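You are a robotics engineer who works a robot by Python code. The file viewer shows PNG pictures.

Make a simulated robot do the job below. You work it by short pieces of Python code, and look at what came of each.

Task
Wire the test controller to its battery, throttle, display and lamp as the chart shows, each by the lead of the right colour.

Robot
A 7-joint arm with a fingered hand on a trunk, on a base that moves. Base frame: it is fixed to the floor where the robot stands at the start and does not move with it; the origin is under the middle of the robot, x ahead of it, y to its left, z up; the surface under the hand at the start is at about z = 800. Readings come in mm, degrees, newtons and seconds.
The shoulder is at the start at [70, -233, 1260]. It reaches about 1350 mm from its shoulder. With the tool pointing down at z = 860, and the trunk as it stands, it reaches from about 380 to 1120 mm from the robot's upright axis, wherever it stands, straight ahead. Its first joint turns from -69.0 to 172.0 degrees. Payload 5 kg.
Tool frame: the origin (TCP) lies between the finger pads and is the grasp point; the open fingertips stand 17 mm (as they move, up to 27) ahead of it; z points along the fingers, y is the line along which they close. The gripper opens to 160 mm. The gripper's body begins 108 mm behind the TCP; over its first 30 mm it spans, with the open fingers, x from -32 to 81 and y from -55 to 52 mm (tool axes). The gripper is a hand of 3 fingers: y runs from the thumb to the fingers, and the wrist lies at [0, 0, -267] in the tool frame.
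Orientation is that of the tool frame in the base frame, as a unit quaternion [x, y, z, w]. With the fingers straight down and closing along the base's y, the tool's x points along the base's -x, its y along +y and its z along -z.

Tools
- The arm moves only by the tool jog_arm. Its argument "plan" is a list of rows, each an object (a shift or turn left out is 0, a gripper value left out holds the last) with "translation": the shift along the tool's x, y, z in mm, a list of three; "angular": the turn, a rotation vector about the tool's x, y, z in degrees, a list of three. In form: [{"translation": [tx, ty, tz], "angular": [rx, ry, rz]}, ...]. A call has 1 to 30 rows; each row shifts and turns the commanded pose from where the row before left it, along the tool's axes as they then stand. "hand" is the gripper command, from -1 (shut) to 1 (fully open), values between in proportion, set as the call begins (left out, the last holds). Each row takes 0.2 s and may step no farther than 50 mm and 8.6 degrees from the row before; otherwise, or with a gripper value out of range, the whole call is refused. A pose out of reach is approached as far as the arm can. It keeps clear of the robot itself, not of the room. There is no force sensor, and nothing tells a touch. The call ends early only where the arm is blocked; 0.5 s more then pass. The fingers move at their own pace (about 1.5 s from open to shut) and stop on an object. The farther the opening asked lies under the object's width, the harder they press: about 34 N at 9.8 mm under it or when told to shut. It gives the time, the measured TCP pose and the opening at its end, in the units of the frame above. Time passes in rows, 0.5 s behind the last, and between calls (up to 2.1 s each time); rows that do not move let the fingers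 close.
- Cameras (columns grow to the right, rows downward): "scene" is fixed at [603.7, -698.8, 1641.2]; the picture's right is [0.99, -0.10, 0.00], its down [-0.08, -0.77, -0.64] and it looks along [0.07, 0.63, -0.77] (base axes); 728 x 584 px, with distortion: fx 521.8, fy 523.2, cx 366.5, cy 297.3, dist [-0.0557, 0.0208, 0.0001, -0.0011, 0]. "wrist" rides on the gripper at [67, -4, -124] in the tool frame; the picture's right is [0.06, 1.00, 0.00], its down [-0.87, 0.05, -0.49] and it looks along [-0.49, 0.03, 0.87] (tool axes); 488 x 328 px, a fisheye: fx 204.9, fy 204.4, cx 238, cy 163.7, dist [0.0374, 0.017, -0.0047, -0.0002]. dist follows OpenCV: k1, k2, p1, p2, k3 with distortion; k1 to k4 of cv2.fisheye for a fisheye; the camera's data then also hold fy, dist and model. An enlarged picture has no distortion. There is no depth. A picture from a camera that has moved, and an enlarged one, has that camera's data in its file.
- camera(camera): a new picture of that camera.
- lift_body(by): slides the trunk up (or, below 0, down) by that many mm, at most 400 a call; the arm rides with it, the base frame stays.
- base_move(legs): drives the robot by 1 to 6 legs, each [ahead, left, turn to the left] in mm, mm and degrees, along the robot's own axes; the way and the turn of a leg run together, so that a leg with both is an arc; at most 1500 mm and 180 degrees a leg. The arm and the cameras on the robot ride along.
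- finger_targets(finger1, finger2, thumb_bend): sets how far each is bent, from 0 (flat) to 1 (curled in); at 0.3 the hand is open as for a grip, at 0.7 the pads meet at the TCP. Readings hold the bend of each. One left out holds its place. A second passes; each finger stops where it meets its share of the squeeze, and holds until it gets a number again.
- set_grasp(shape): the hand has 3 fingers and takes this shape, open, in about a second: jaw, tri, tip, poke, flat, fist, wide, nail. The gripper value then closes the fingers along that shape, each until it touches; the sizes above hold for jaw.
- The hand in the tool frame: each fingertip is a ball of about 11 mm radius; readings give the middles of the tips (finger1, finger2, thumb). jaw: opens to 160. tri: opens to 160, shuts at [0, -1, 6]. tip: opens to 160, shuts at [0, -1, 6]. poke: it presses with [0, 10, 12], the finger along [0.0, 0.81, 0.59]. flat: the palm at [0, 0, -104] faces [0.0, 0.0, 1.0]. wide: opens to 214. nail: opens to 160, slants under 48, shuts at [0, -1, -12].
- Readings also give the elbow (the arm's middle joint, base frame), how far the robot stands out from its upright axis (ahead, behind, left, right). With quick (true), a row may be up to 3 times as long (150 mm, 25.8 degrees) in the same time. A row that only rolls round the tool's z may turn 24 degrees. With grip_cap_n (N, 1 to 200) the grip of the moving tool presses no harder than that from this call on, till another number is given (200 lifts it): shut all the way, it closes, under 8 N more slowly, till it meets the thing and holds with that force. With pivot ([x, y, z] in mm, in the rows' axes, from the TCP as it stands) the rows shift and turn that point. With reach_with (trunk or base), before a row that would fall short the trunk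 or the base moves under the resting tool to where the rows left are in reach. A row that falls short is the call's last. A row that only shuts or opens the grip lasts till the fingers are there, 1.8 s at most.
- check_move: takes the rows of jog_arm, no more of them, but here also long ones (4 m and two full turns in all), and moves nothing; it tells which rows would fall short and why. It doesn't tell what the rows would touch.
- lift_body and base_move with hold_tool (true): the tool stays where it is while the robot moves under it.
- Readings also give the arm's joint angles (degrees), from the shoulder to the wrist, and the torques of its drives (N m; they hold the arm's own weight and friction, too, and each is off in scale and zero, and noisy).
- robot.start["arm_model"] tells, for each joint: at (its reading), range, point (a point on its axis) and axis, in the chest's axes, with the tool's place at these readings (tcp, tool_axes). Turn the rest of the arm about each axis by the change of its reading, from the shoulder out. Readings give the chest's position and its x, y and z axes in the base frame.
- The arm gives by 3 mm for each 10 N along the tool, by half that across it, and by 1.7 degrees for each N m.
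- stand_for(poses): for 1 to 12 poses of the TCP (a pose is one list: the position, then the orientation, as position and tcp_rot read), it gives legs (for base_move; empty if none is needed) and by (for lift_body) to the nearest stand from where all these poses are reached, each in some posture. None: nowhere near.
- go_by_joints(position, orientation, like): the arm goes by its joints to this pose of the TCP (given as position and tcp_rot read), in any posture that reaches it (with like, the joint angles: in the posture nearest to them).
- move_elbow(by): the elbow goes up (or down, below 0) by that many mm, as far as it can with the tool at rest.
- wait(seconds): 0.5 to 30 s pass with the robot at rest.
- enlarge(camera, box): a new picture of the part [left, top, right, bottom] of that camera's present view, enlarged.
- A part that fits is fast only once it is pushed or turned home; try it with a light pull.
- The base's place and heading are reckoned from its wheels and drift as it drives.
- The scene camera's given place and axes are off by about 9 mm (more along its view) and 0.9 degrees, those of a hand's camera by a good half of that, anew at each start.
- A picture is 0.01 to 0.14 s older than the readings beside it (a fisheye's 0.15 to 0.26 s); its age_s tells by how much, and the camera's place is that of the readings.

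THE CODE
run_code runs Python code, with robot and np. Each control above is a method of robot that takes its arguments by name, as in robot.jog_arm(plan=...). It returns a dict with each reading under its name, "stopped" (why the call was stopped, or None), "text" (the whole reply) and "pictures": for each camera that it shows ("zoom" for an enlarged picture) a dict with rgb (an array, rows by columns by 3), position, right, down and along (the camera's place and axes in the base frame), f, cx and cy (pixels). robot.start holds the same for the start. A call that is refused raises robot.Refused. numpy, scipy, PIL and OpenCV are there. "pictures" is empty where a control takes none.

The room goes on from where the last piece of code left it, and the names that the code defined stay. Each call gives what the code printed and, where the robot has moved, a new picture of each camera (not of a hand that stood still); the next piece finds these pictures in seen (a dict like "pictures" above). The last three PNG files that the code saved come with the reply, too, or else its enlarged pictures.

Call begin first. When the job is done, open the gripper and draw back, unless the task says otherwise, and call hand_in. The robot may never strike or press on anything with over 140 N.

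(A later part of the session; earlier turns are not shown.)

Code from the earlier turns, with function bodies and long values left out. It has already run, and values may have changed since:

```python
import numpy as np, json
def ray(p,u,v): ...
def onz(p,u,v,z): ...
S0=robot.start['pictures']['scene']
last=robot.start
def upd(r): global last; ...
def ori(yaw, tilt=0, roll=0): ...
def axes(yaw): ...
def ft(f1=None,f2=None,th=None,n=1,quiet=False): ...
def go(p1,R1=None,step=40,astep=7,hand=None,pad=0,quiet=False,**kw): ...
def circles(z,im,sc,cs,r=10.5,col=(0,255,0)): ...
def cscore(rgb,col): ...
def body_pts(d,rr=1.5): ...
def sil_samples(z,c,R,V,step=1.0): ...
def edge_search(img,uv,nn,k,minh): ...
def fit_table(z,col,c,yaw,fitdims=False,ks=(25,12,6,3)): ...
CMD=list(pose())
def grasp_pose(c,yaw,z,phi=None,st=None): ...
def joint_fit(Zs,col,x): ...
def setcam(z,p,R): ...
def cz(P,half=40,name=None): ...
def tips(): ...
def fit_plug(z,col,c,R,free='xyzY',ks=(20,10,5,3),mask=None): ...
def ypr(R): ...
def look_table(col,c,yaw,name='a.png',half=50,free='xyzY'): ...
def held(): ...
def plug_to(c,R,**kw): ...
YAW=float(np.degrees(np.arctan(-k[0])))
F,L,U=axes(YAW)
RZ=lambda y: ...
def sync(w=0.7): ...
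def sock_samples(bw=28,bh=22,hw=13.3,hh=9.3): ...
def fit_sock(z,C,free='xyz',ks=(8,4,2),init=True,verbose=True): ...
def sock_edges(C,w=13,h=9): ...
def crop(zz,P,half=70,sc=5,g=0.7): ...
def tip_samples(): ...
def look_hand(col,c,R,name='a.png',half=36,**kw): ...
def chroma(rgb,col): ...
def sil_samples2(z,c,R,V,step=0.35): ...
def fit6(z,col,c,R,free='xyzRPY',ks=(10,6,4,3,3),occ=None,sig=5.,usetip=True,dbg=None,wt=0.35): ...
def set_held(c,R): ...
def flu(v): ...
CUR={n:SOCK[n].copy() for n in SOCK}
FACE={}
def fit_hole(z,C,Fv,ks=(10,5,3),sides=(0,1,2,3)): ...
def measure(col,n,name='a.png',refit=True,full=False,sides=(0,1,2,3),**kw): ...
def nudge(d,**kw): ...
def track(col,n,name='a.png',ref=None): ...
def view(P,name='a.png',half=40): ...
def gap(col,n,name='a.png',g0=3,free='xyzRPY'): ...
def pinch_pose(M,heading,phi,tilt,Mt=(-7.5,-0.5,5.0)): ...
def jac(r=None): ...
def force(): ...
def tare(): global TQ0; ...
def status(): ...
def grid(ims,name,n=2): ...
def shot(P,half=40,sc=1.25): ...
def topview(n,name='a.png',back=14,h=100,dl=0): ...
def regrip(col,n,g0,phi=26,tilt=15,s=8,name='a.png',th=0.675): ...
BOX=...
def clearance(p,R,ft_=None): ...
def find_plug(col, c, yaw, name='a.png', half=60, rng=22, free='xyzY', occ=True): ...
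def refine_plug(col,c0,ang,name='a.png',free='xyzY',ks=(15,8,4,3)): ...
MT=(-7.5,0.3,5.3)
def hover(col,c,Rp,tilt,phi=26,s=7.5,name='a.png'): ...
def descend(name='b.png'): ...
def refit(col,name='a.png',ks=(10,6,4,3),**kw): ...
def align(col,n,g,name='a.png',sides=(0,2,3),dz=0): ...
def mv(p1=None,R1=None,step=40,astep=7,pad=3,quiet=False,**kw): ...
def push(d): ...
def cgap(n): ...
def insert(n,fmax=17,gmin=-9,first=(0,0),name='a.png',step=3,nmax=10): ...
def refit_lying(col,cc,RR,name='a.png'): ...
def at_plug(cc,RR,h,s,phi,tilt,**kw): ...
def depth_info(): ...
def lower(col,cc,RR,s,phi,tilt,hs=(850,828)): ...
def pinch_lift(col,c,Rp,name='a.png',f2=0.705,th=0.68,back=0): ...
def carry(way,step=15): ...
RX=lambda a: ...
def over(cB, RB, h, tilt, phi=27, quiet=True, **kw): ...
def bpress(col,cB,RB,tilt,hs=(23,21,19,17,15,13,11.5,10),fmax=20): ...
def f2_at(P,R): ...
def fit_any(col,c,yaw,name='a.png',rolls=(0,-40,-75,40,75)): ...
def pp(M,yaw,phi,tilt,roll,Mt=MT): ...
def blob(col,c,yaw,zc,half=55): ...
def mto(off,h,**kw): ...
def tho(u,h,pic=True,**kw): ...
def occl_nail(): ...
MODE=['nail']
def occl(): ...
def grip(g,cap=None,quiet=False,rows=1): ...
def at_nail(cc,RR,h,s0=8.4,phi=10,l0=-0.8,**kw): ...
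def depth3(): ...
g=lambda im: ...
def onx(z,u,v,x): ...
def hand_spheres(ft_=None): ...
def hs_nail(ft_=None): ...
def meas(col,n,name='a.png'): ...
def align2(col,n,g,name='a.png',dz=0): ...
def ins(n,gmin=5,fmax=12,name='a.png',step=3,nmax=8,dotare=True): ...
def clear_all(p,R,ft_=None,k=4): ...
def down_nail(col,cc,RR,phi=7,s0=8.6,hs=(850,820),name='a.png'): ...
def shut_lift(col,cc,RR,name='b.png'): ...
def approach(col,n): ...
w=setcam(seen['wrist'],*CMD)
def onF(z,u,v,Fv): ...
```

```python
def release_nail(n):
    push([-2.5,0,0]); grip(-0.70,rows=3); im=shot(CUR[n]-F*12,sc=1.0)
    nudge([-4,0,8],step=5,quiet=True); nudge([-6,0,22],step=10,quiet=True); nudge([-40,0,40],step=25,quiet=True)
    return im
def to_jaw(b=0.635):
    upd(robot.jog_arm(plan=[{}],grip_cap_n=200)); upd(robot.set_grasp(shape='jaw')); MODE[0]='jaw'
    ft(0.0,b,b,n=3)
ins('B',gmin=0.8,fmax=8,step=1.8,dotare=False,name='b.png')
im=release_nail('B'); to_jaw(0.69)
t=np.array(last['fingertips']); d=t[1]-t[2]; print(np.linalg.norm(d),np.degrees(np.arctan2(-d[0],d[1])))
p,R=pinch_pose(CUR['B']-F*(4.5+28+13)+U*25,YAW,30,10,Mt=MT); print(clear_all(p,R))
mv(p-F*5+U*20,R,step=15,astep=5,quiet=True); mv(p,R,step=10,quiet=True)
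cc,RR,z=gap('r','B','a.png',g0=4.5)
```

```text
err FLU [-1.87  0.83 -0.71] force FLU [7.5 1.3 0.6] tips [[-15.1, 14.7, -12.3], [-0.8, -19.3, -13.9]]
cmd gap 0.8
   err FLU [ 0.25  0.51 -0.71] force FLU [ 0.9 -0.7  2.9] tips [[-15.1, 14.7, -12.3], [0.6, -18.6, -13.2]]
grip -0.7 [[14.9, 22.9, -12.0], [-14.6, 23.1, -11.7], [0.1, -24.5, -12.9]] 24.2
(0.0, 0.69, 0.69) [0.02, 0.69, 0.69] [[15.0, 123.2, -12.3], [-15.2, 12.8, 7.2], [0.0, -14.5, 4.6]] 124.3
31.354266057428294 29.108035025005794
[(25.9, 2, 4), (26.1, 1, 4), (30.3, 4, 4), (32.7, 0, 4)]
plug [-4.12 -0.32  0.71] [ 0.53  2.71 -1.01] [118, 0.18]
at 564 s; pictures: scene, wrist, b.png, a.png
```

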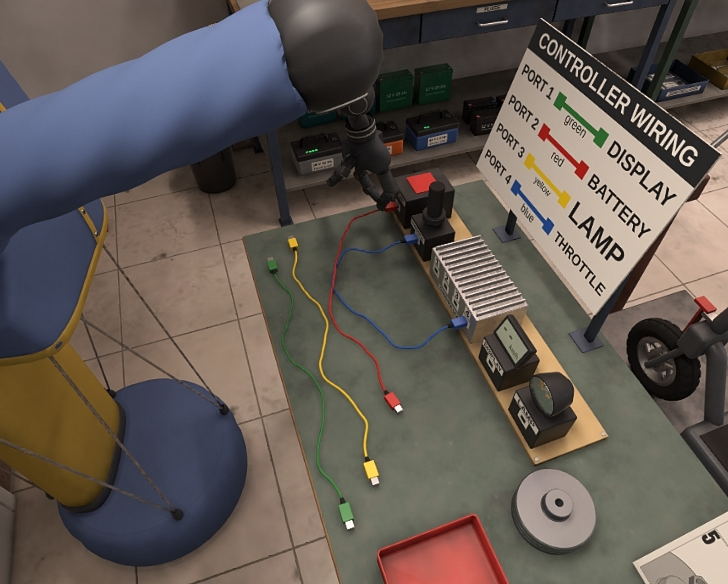

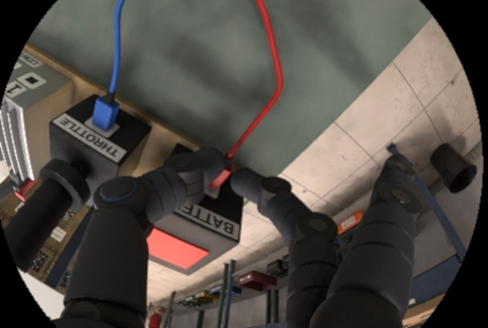

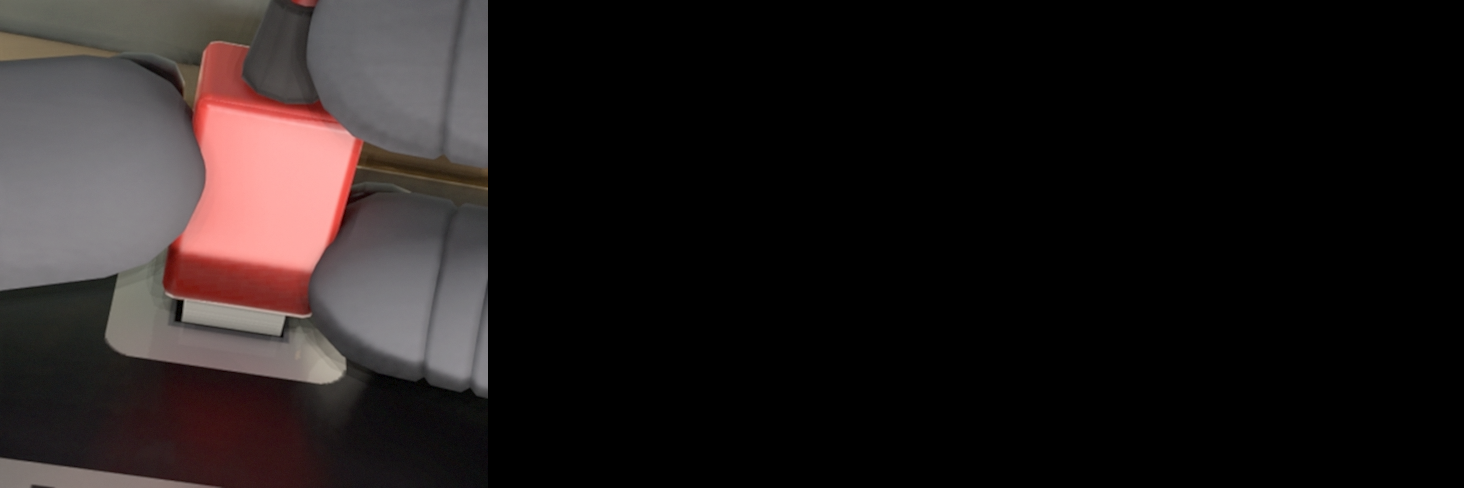

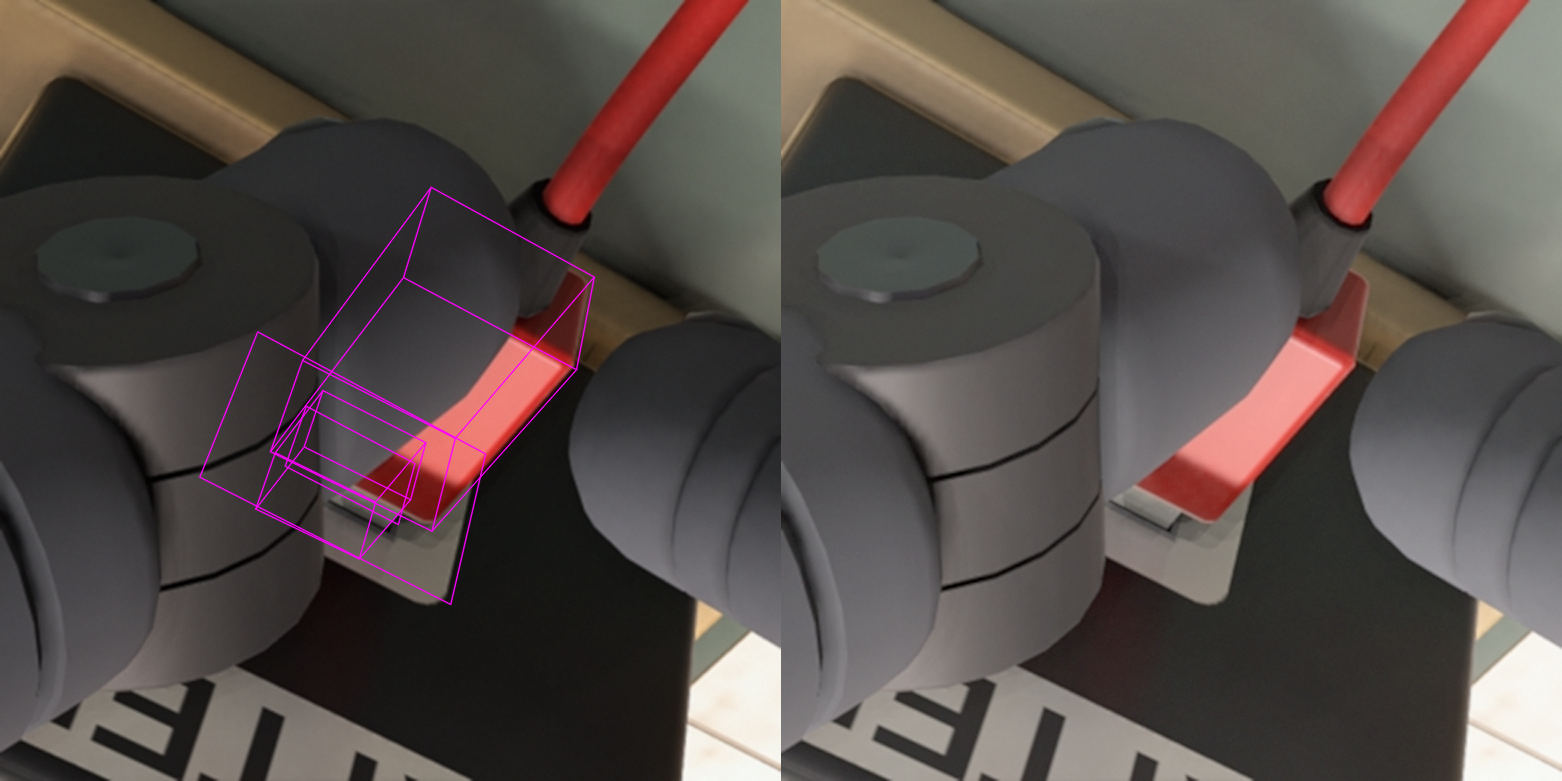

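```python
def behind(n,g0,s,h,tilt=10,dl=0,**kw):
    t=np.array(last['fingertips']); d=t[1]-t[2]; phi=np.degrees(np.arctan2(-d[0],d[1])); Mt=(t[1]+t[2])/2
    p,R=pinch_pose(CUR[n]-F*(g0+28-s)+U*h+L*dl,YAW,phi,tilt,Mt=Mt); cl=clearance(p,R); assert cl[0]>2,cl
    mv(p,R,quiet=True,**kw)
def press(n,nmax=6,step=3,fmax=14,name='a.png',ims=None):
    ims=[] if ims is None else ims; d=[step,0,0]
    for i in range(nmax):
        push(d); fo=force(); ims.append(shot(CUR[n]-F*18,sc=1.0))
        if fo[0]>fmax or last['stopped'] or clearance(*CMD)[0]<1: break
        d=[step,0 if abs(fo[1])<1.5 else -0.3*fo[1],0 if abs(fo[2])<3 else -0.15*fo[2]]
    grid(ims[-6:],name,3)
behind('B',4.2,-12,12,step=7); tare(); behind('B',4.2,-12,0,step=4); status()
ims=[shot(CUR['B']-F*18,sc=1.0)]
press('B',nmax=4,ims=ims)
```

```text
err FLU [ 1.86  1.58 -1.1 ] force FLU [-0.1 -0.1  1.9] tips [[-15.4, 13.1, 5.7], [0.0, -14.5, 4.6]]
   err FLU [-0.38  0.89 -1.7 ] force FLU [ 1.2 -0.4  0.9] tips [[-15.4, 13.1, 5.7], [0.0, -14.5, 4.6]]
   err FLU [-1.9   1.05 -1.4 ] force FLU [ 7.   1.4 -0. ] tips [[-15.4, 13.1, 5.7], [-0.3, -15.1, 4.2]]
   err FLU [-3.27  2.31 -1.8 ] force FLU [ 9.6 -0.2  2.9] tips [[-14.7, 12.0, 6.1], [0.2, -16.1, 2.5]]
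   err FLU [-0.1  -0.26 -0.5 ] force FLU [0.8 1.4 1.2] tips [[-15.3, 15.2, 7.0], [0.0, -18.4, 7.5]]
at 571 s; pictures: scene, wrist, a.png
```

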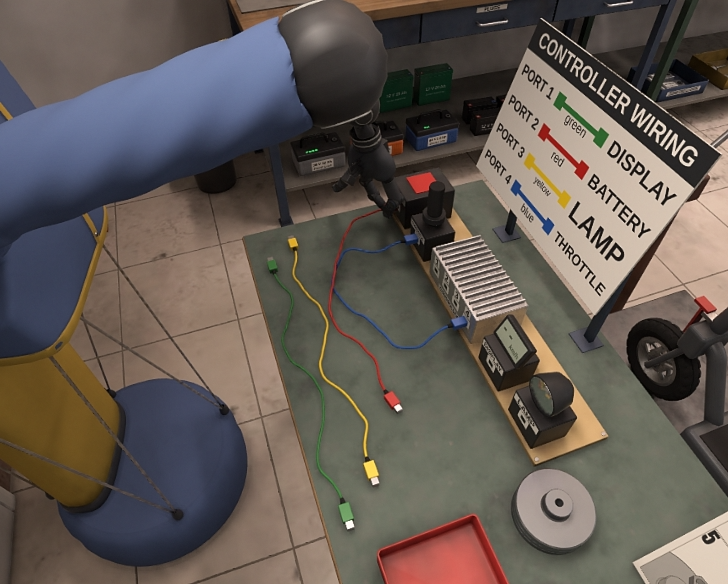

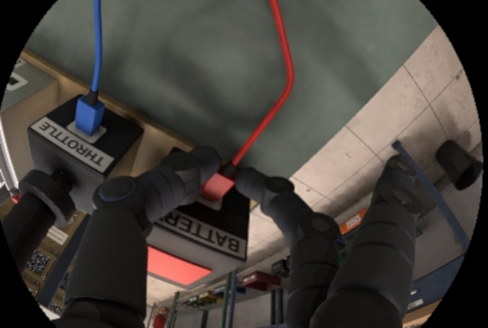

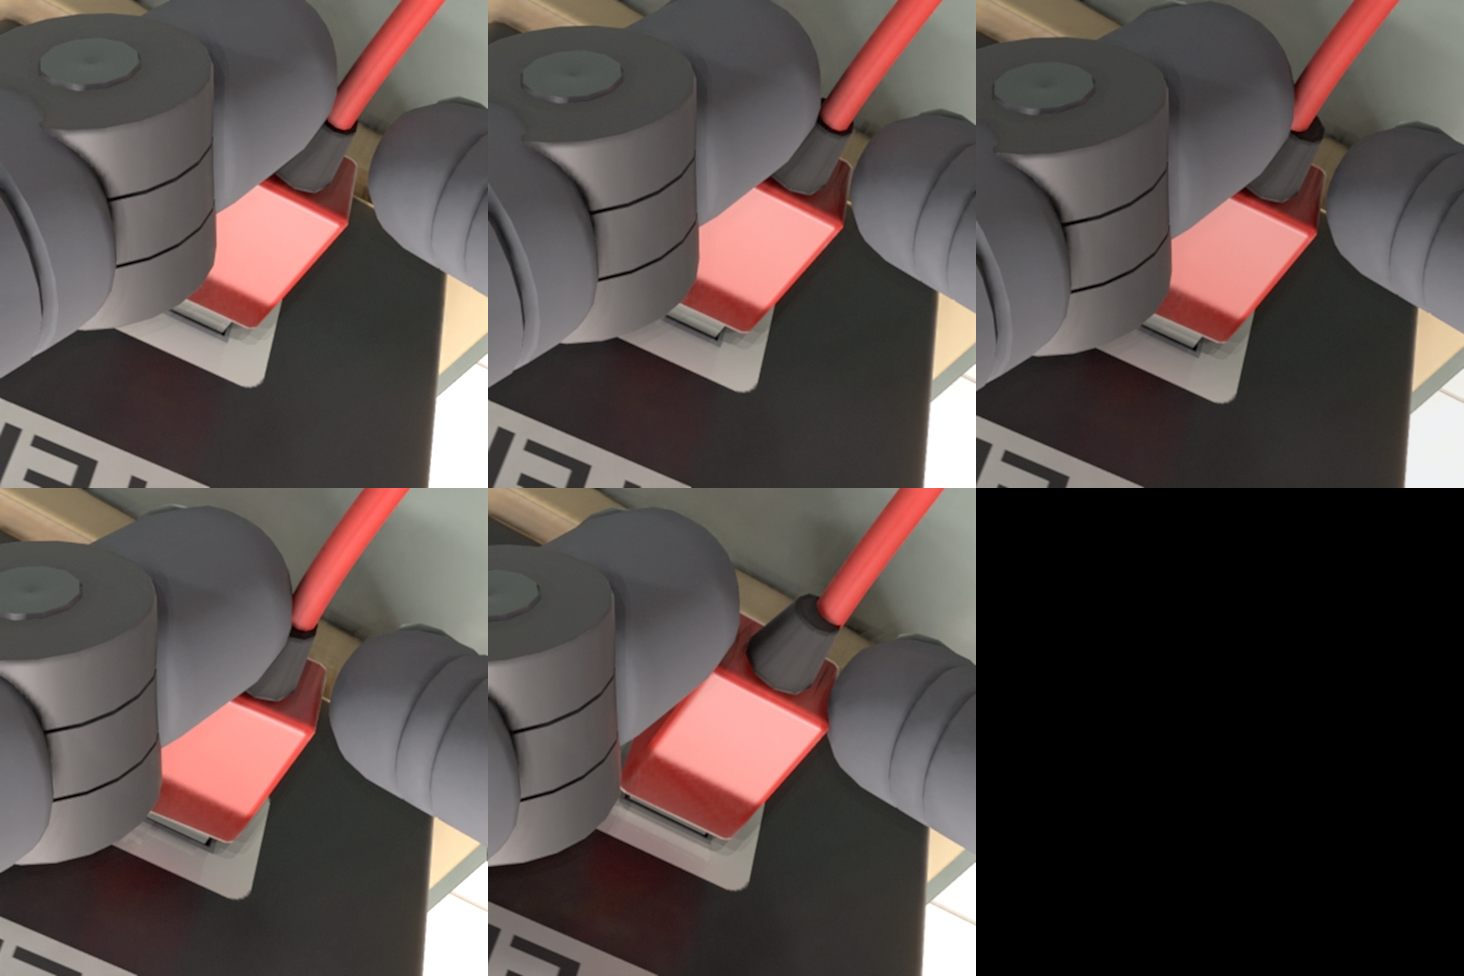

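```python
push([-9,0,0]); nudge([0,0,22],step=8,quiet=True)
ft(None,0.725,0.725,n=2); ft(None,0.69,0.695,n=2)
behind('B',2.6,-12,12,step=7,dl=-0.8); tare(); behind('B',2.6,-12,0,step=4,dl=-0.8); status()
ims=[shot(CUR['B']-F*18,sc=1.0)]
press('B',nmax=5,ims=ims,step=2.5)
```

```text
err FLU [-0.38  0.47 -0.  ] force FLU [-0.3 -0.1  1. ] tips [[-14.0, 14.0, 6.7], [0.5, -14.6, 7.5]]
(None, 0.725, 0.725) [0.01, 0.72, 0.72] [[15.2, 123.6, -14.3], [-14.6, 6.6, 3.8], [0.2, -7.8, 2.7]] 119.0
(None, 0.69, 0.695) [0.01, 0.69, 0.69] [[15.2, 123.6, -14.3], [-14.5, 11.4, 6.0], [0.3, -14.1, 5.2]] 125.6
   err FLU [ 0.64  0.48 -0.99] force FLU [ 0.4 -0.2 -0.2] tips [[-14.5, 11.4, 6.0], [-0.5, -15.3, 5.5]]
   err FLU [-0.65  2.56  0.01] force FLU [ 0.   0.7 -0.3] tips [[-14.5, 11.4, 6.0], [0.1, -14.5, 4.6]]
   err FLU [ 0.49  0.57 -0.79] force FLU [1.9 0.6 1.1] tips [[-14.5, 11.4, 6.0], [0.1, -14.5, 4.6]]
   err FLU [-1.23  0.39 -0.19] force FLU [4.  0.3 1.1] tips [[-14.7, 13.1, 6.0], [-0.2, -16.6, 4.3]]
   err FLU [-0.46 -0.99  1.21] force FLU [ 3.9  2.4 -2.1] tips [[-15.3, 15.9, 7.7], [-0.5, -12.3, 5.0]]
   err FLU [-2.15  0.98  1.31] force FLU [11.4  1.4 -1.9] tips [[-15.1, 13.8, 9.3], [-0.5, -12.3, 5.0]]
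at 585 s; pictures: scene, wrist, a.png
```

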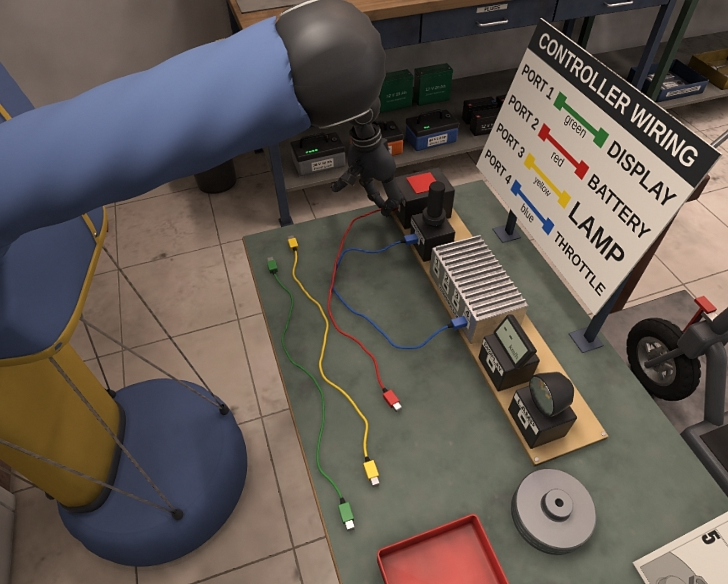

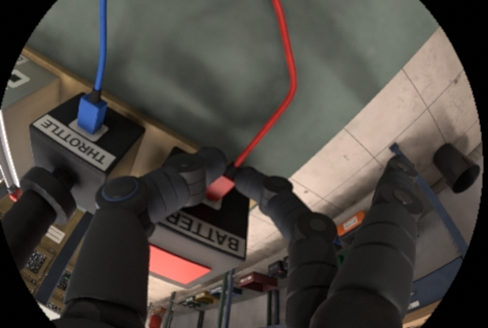

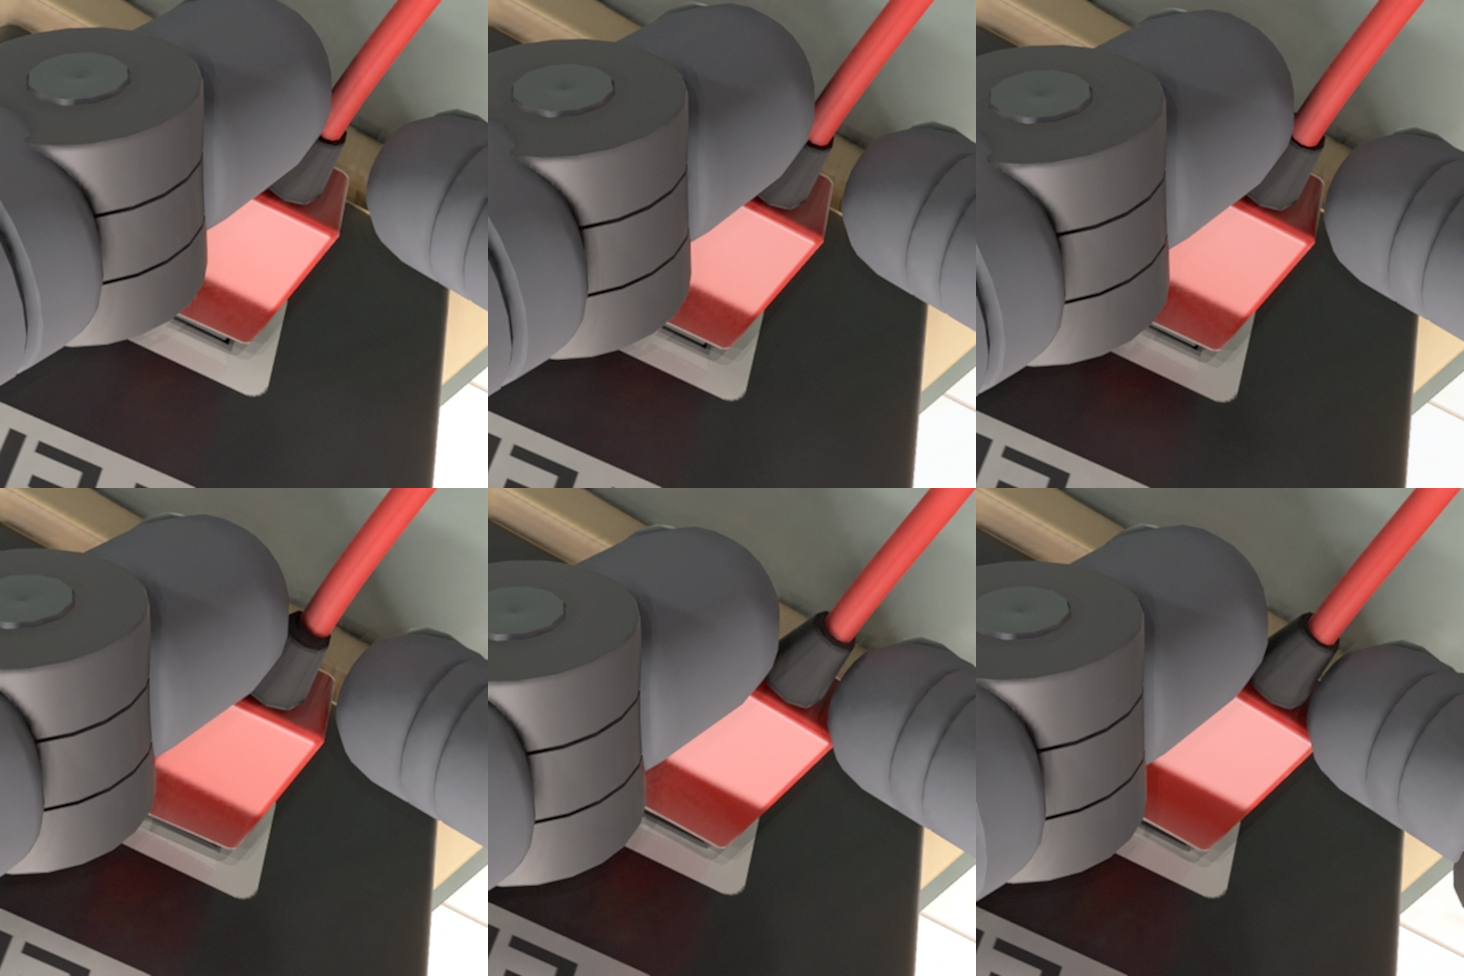

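```python
push([-9,0,0]); ft(None,0.62,0.62,n=2); nudge([0,0,20],step=8,quiet=True)
p,R=pinch_pose(CUR['B']-F*(2+20)+U*20,YAW,26,15,Mt=MT); print(clear_all(p,R))
p0,R0=pinch_pose(CUR['B']-F*(17)+U*1,YAW,26,15,Mt=MT); print(clear_all(p0,R0,[last['fingertips'][0],[-15,17,6],[0,-17,5]]))
p,R=pinch_pose(CUR['B']-F*(2+26)+U*20,YAW,26,15,Mt=MT)
mv(p,R,step=8,astep=4,quiet=True)
cc,RR,z=gap('r','B','a.png',g0=2)
```

```text
err FLU [-0.29  1.22  0.11] force FLU [-0.4  0.4  0.7] tips [[-14.4, 14.9, 5.8], [-1.1, -11.1, 5.3]]
(None, 0.62, 0.62) [0.01, 0.62, 0.62] [[15.2, 123.6, -14.3], [-14.9, 27.4, 7.2], [0.4, -28.3, 4.7]] 139.2
[(0.9, 1, 4), (4.9, 0, 4), (6.3, 2, 4), (14.5, 9, 4)]
[(-0.8, 2, 4), (0.2, 1, 4), (1.3, 4, 4), (4.2, 0, 4)]
plug [ 0.72 -1.76 -1.65] [-0.07 -0.19 -0.74] [244, 0.14]
at 591 s; pictures: scene, wrist, a.png
```

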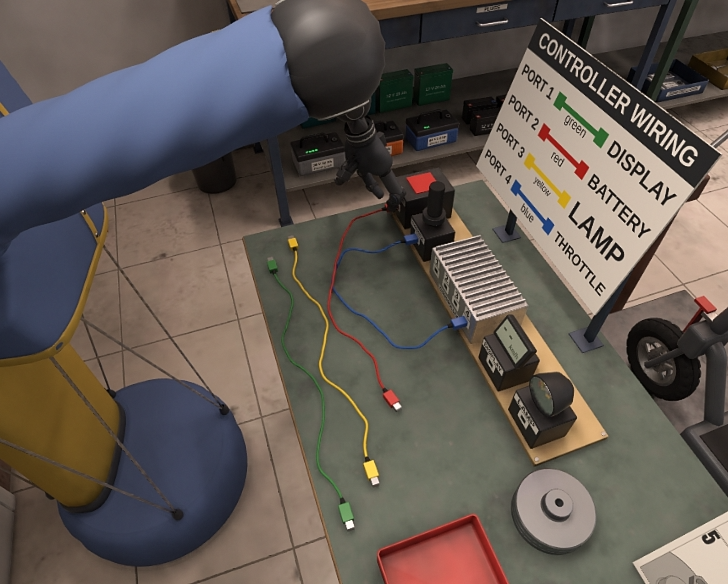

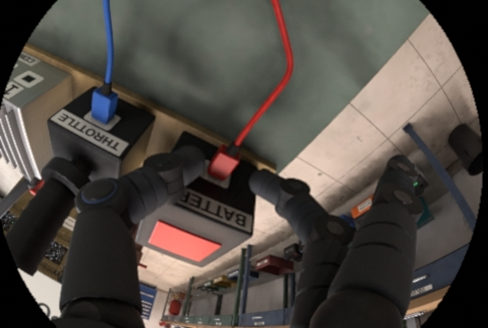

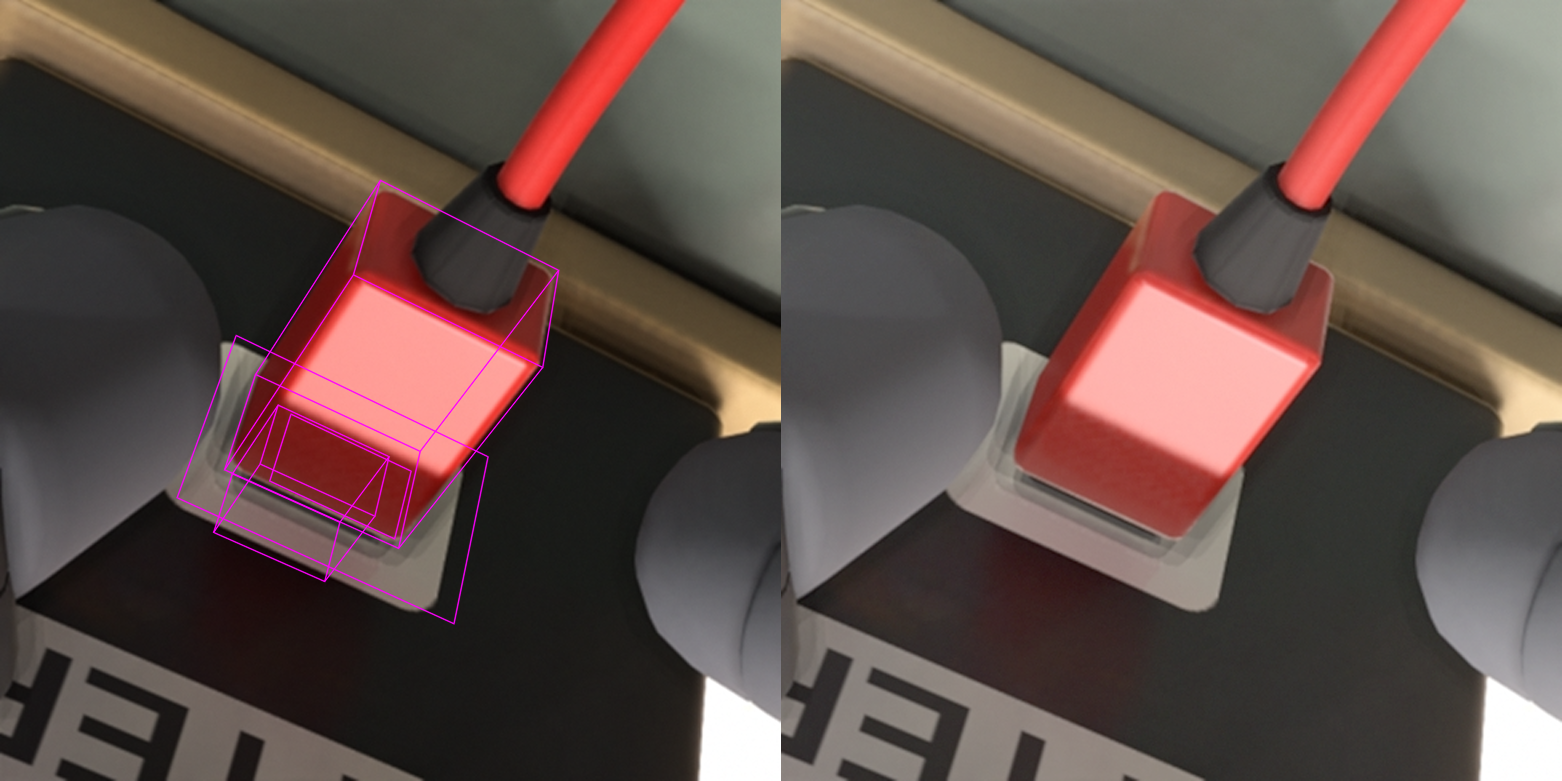

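```python
def seat(col,n,cc,RR,phi=25,tilt=18,s=7,name='a.png',nmax=5,fmax=14,step=3):
    M=cc+RR.apply([s-28,0,0])
    p,R=pinch_pose(M+U*12,YAW,phi,tilt,Mt=MT); print(clear_all(p,R,k=2)); mv(p,R,step=6,astep=3,quiet=True)
    z=cz(cc-F*13,40); cc,RR,q=fit6(z,col,cc,RR,occ=occl(),usetip=False,ks=(20,12,6,4,3),sig=1.0); print('plug',flu(cc-CUR[n]),ypr(RZ(YAW).inv()*RR),q)
    M=cc+RR.apply([s-28,0,0])
    p,R=pinch_pose(M+U*1.0,YAW,phi,tilt,Mt=MT); mv(p,R,step=6,quiet=True); tare()
    ft(None,0.66,0.655,quiet=True); ft(None,0.78,0.675,quiet=True); upd(robot.wait(seconds=0.7)); status()
    ims=[shot(CUR[n]-F*10,sc=1.0)]; d=[step,0,0]; tot=0
    for i in range(nmax):
        push(d); tot+=d[0]; fo=force(); ims.append(shot(CUR[n]-F*10,sc=1.0))
        if fo[0]>fmax or last['stopped']: break
        d=[step if fo[0]<8 else 2,0 if abs(fo[1])<2 else -0.25*fo[1],0 if abs(fo[2])<3 else -0.15*fo[2]]
    print('travel',tot,clear_all(*CMD,k=2))
    push([-min(6,0.42*fo[0]),0,0]); ft(None,0.62,0.62,n=2,quiet=True)
    nudge([-6,0,16],step=6,quiet=True); ims.append(shot(CUR[n]-F*10,sc=1.0))
    grid(ims[-6:],name,3)
seat('r','B',cc,RR,nmax=4)
```

```text
[(1.0, 1, 4), (3.8, 0, 4)]
plug [ 0.39 -1.17 -2.24] [ 0.15 -0.21 -0.4 ] [243, 0.14]
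   err FLU [-0.64  1.37 -1.12] force FLU [ 0.9 -3.7  2.8] tips [[-15.0, 12.7, 3.9], [-0.3, -19.4, 5.0]]
   err FLU [-2.86  2.11 -1.32] force FLU [ 7.7 -3.1  1.8] tips [[-15.0, 12.7, 3.9], [0.0, -17.9, 5.5]]
   err FLU [-4.37  2.83 -1.82] force FLU [ 7.9 -4.3  3.9] tips [[-14.7, 10.8, 3.9], [-0.4, -20.9, 6.1]]
   err FLU [-5.36  3.33 -1.33] force FLU [11.8 -0.8  2.4] tips [[-14.6, 11.0, 2.8], [-0.2, -20.1, 3.8]]
   err FLU [-6.35  3.71 -2.33] force FLU [14.2 -0.6  1.6] tips [[-15.3, 12.4, 2.2], [-0.1, -19.1, 4.6]]
travel 11 [(-6.4, 1, 4), (-6.0, 2, 4)]
   err FLU [-2.    2.45 -3.13] force FLU [ 2.  -2.1  3.3] tips [[-15.3, 12.4, 2.2], [-0.1, -19.1, 4.6]]
at 604 s; pictures: scene, wrist, a.png
```

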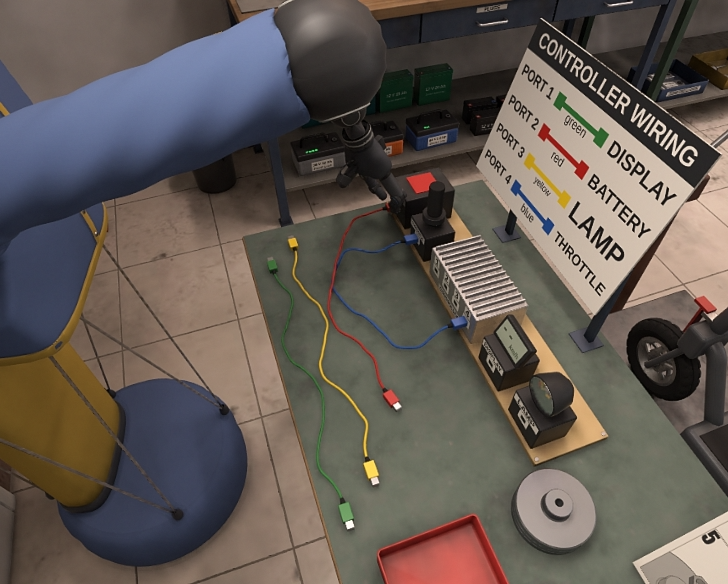

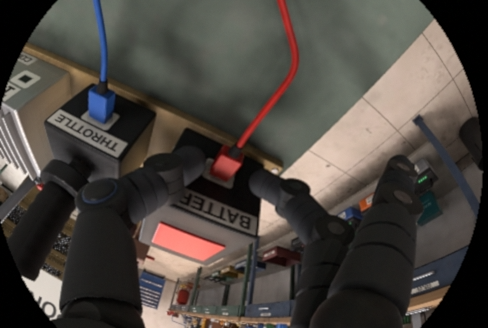

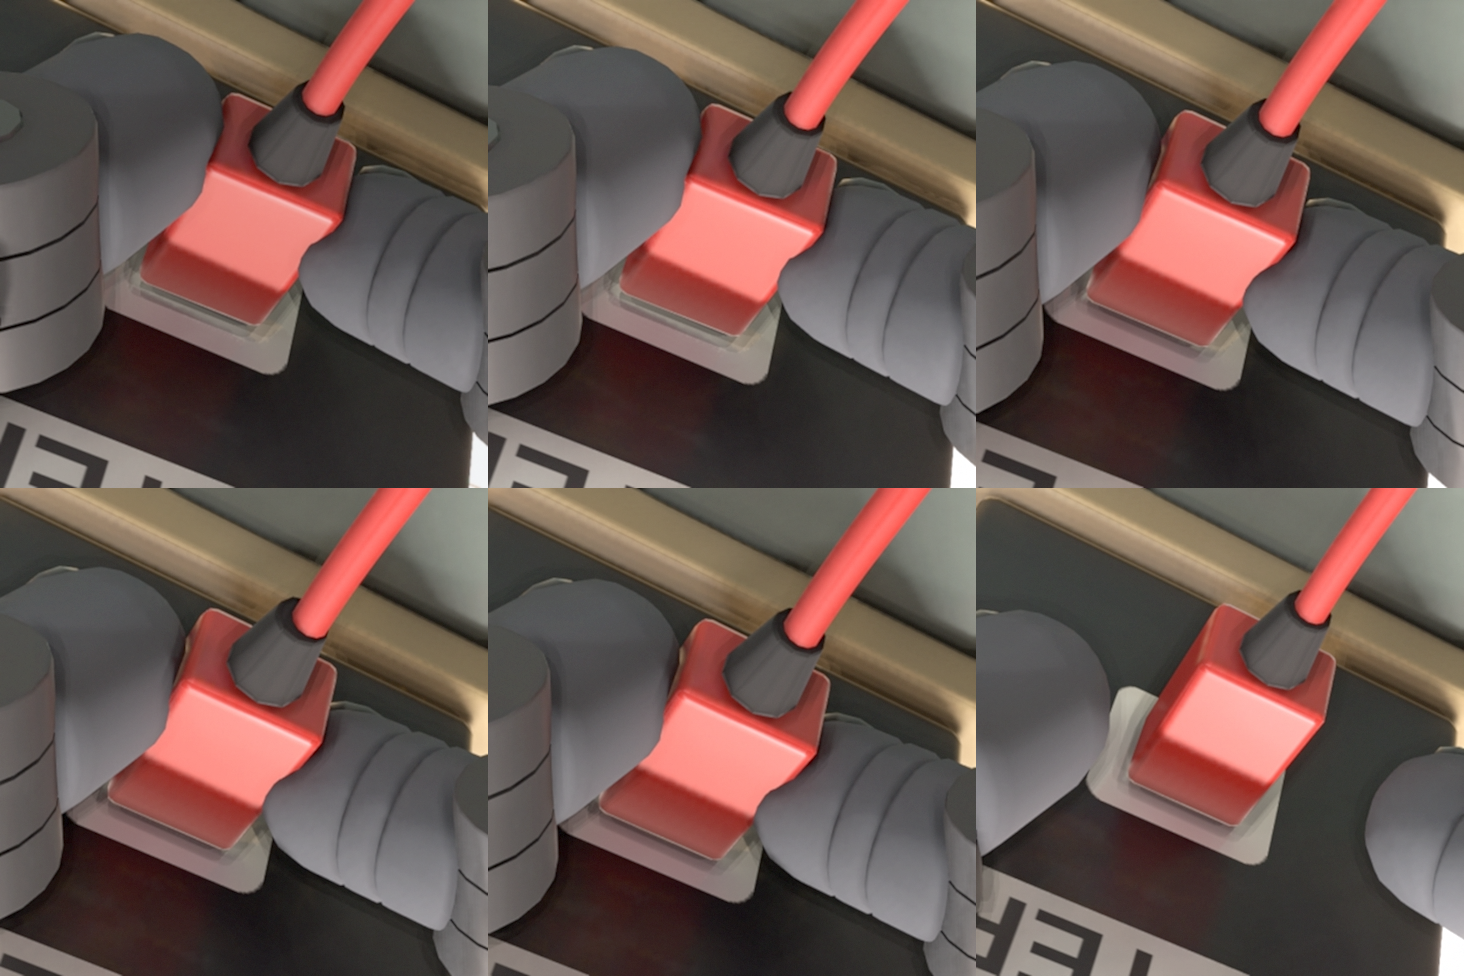

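```python
nudge([-25,0,35],step=15,quiet=True)
mv(CUR['B']-F*40+U*110,ori(YAW,0),quiet=True)
z,im=topview('B','a.png',back=12,h=110)
```

```text
at 608 s; pictures: scene, wrist, a.png
```

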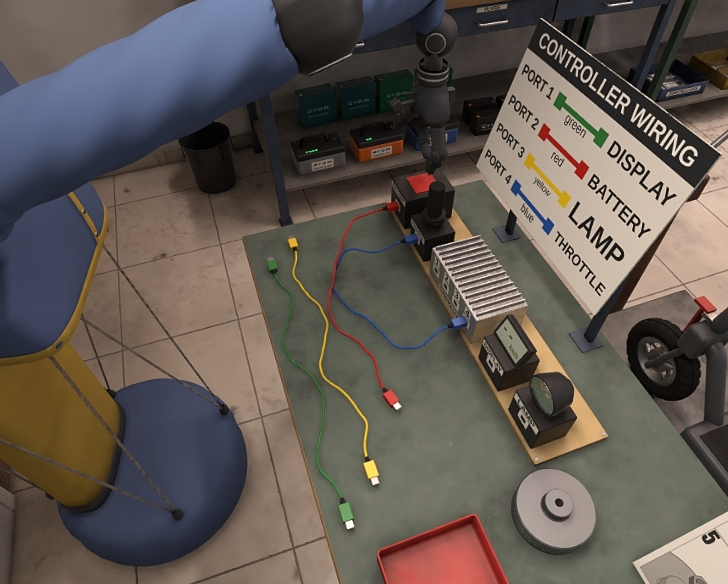

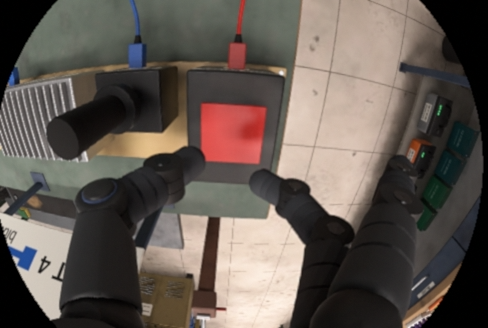

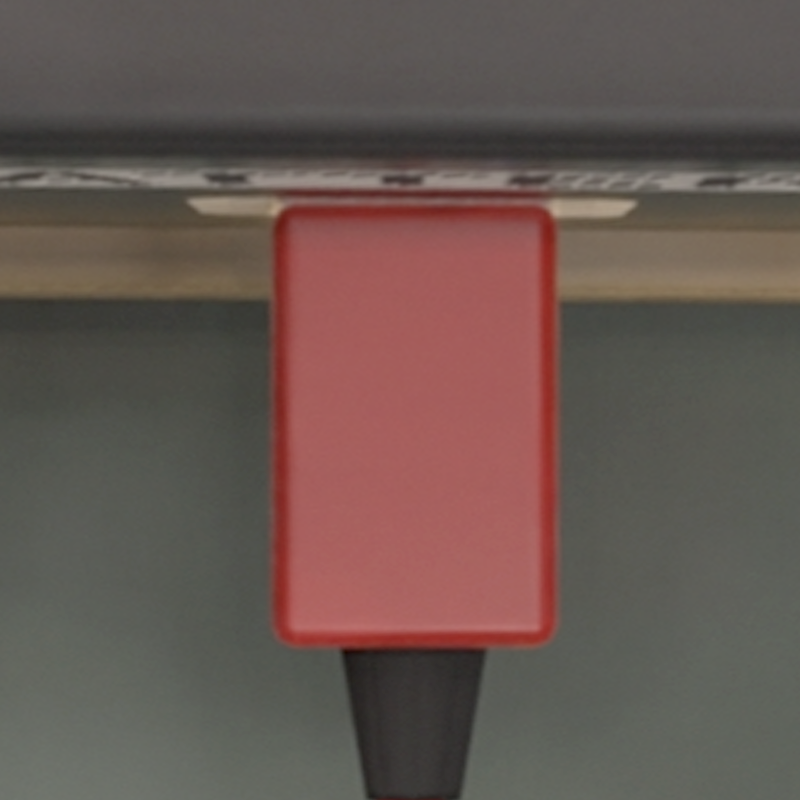

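```python
def to_nail():
    upd(robot.set_grasp(shape='nail')); MODE[0]='nail'; grip(-0.55,cap=14,quiet=True)
def scene_xy(u,v,z=807): return onz(S0,u,v,z)+[-8,12,0]
c0=scene_xy(395,405); print(c0)
mv(CUR['B']-F*110+U*110,ori(YAW,0),quiet=True)
to_nail()
mv(np.array([680,-50,950.]),ori(-20,0),quiet=True)
mv(np.array([c0[0]-8,c0[1]+15,900]),ori(-55,0))
cc,RR=find_plug('r',c0-axes(-62)[0]*14,-62,'a.png')
```

```text
[ 692.45 -252.43  807.  ]
cmd [ 684.45 -237.43  900.  ] err [ 0.75  1.43 -0.9 ] [ 0.26 -0.    0.08] q [111.0, 42.6, -118.7, 116.0, -70.6, 7.4, 125.8]
coarse [ 695.22 -250.19  806.7 ] -63.8 29.6 18.9
plug [ 695.38 -250.41  806.7 ] -63.9 [250, 0.17] | free [ 695.45 -250.52  806.36] [-63.9   0.    0. ] [250, 0.11]
at 618 s; pictures: scene, wrist, a.png
```

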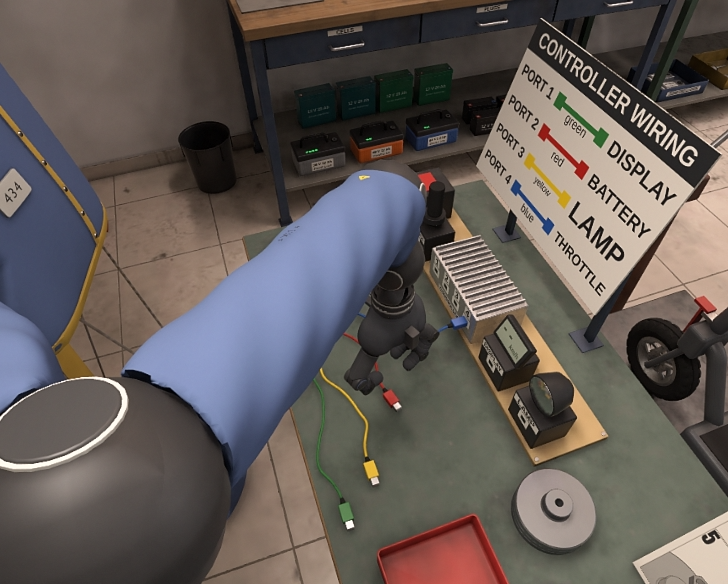

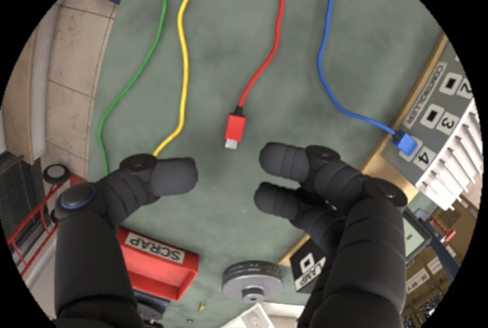

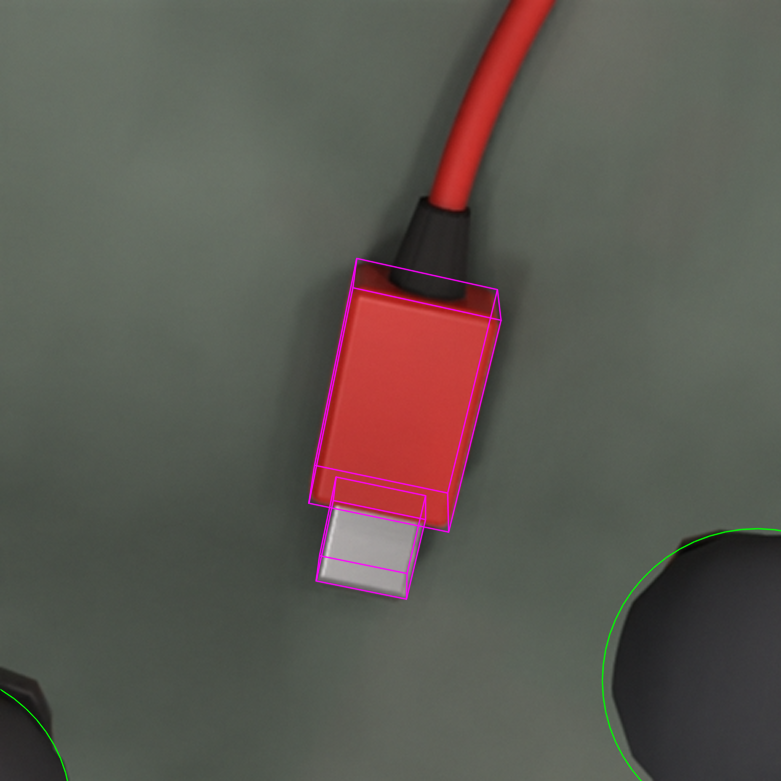

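```python
F2T=np.array([-15,14.8,-12.3])
def at_nail2(cc,RR,ht,phi=7,roll=0,s2=21.6,l2=17.6,**kw):
    hd=ypr(RR)[0]; a,l=axes(hd)[:2]
    P=cc+a*(s2-28)+l*l2; P[2]=ht
    R=RZ(hd)*RX(-roll)*ori(phi,0); p=P-R.apply(F2T)
    cl=clearance(p,R); assert cl[0]>3,cl
    mv(p,R,quiet=True,**kw)
def down_nail(col,cc,RR,phi=7,roll=0,hs=(862,832),name='a.png'):
    kw=dict(phi=phi,roll=roll)
    for h in hs:
        at_nail2(cc,RR,h,step=12,astep=6,**kw); cc,RR=refit_lying(col,cc,RR,None)
    grip(-0.67,quiet=True)
    at_nail2(cc,RR,820,step=5,**kw); cc,RR=refit_lying(col,cc,RR,None)
    at_nail2(cc,RR,815,step=4,**kw); cc,RR=refit_lying(col,cc,RR,None)
    tare()
    for h in np.arange(813,804,-1.0):
        at_nail2(cc,RR,h,**kw); fo=force()
        print(h,last['position'][2],fo.round(1))
        if fo[2]<-3: break
    if roll==0: mv(CMD[0]+[0,0,0.7],quiet=True)
    cc,RR=refit_lying(col,cc,RR,name)
    t=RR.inv().apply(tips()-cc); print('tips s',(t[:,0]+28).round(1),'lat',t[:,1].round(1),'below top',(6.5-t[:,2]).round(1))
    return cc,RR
cc,RR=down_nail('r',cc,RR,roll=7)
```

```text
plug [ 694.96 -248.21  809.21] [-64.03   2.51  -0.02] [248, 0.21]
plug [ 695.17 -248.3   808.87] [-64.13   1.62  -0.  ] [249, 0.17]
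plug [ 694.14 -247.69  810.  ] [-64.26   1.19  -0.07] [250, 0.13]
plug [ 694.85 -247.58  810.06] [-64.39   1.1   -0.12] [252, 0.13]
813.0 801.6 [-0.2  0.6 -1.4]
812.0 801.2 [-0.6 -0.6 -2.3]
811.0 801.1 [-0.3  0.8 -2.8]
810.0 801.5 [-1.3  2.  -6.9]
plug [ 694.38 -247.91  807.46] [-63.95   1.02  -0.4 ] [253, 0.13]
tips s [-9.9 21.5 11.6] lat [ 23.9  26.2 -22.8] below top [ 5.7  5.  -1.2]
at 629 s; pictures: scene, wrist, a.png
```

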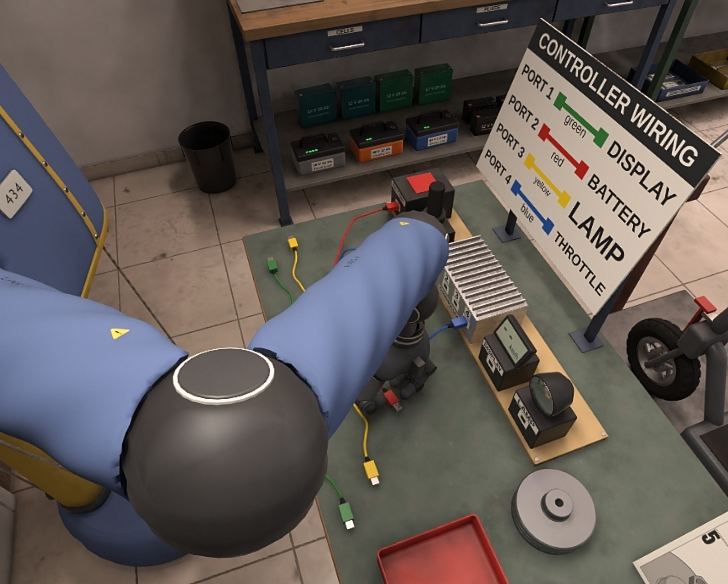

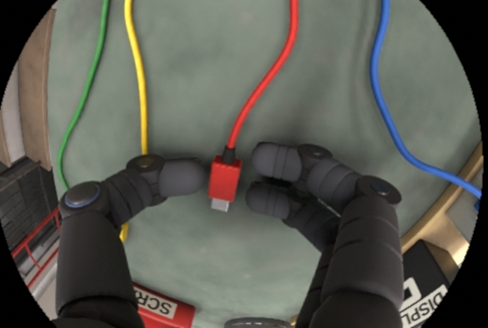

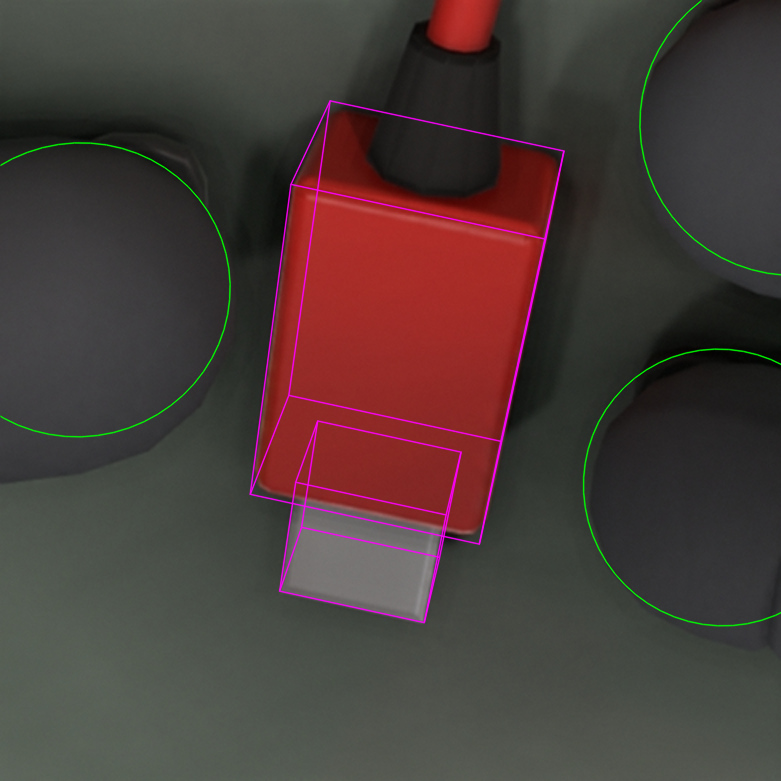

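```python
mv(CMD[0]+[0,0,1.2]-axes(-64)[1]*1.0,quiet=True); print(force().round(1))
shut_lift('r',cc,RR,'a.png')
```

```text
[-2.1  1.7 -4.9]
grip -1 [[15.6, 14.6, -12.3], [-14.6, 16.4, -12.1], [0.6, -19.6, -14.0]] 12.3
[[15.6, 14.6, -12.3], [-14.6, 16.4, -12.1], [0.0, -19.1, -13.2]] [-0.4  1.1 -1.4]
plug [ 694.99 -248.11  809.67] [-65.37   0.87  -1.95] [134, 0.17]
grip -1 [[14.6, 13.4, -11.9], [-14.6, 16.4, -12.1], [0.8, -18.3, -14.1]] 11.0
[[14.8, 14.0, -11.6], [-14.6, 16.4, -12.1], [0.8, -18.3, -14.1]]
plug [ 695.75 -248.03  833.67] [-64.44   0.91  -1.93] [124, 0.89] in tool [-20.22  -1.64  -8.83]
plug [ 695.46 -248.08  833.94] [-64.62  -0.33  -6.11] [170, 0.26, -0.32, 0.03, -0.16] in tool [-20.1   -1.94  -9.07]
   f1/f2/th: s [-8.6 20.2  9.4] lat [ 11.4  17.5 -18.8] below top [4.  3.7 1.1] plug ypr [-64.62  -0.33  -6.11] hand ypr [-57.44   0.85  -6.95]
at 634 s; pictures: scene, wrist, a.png
```

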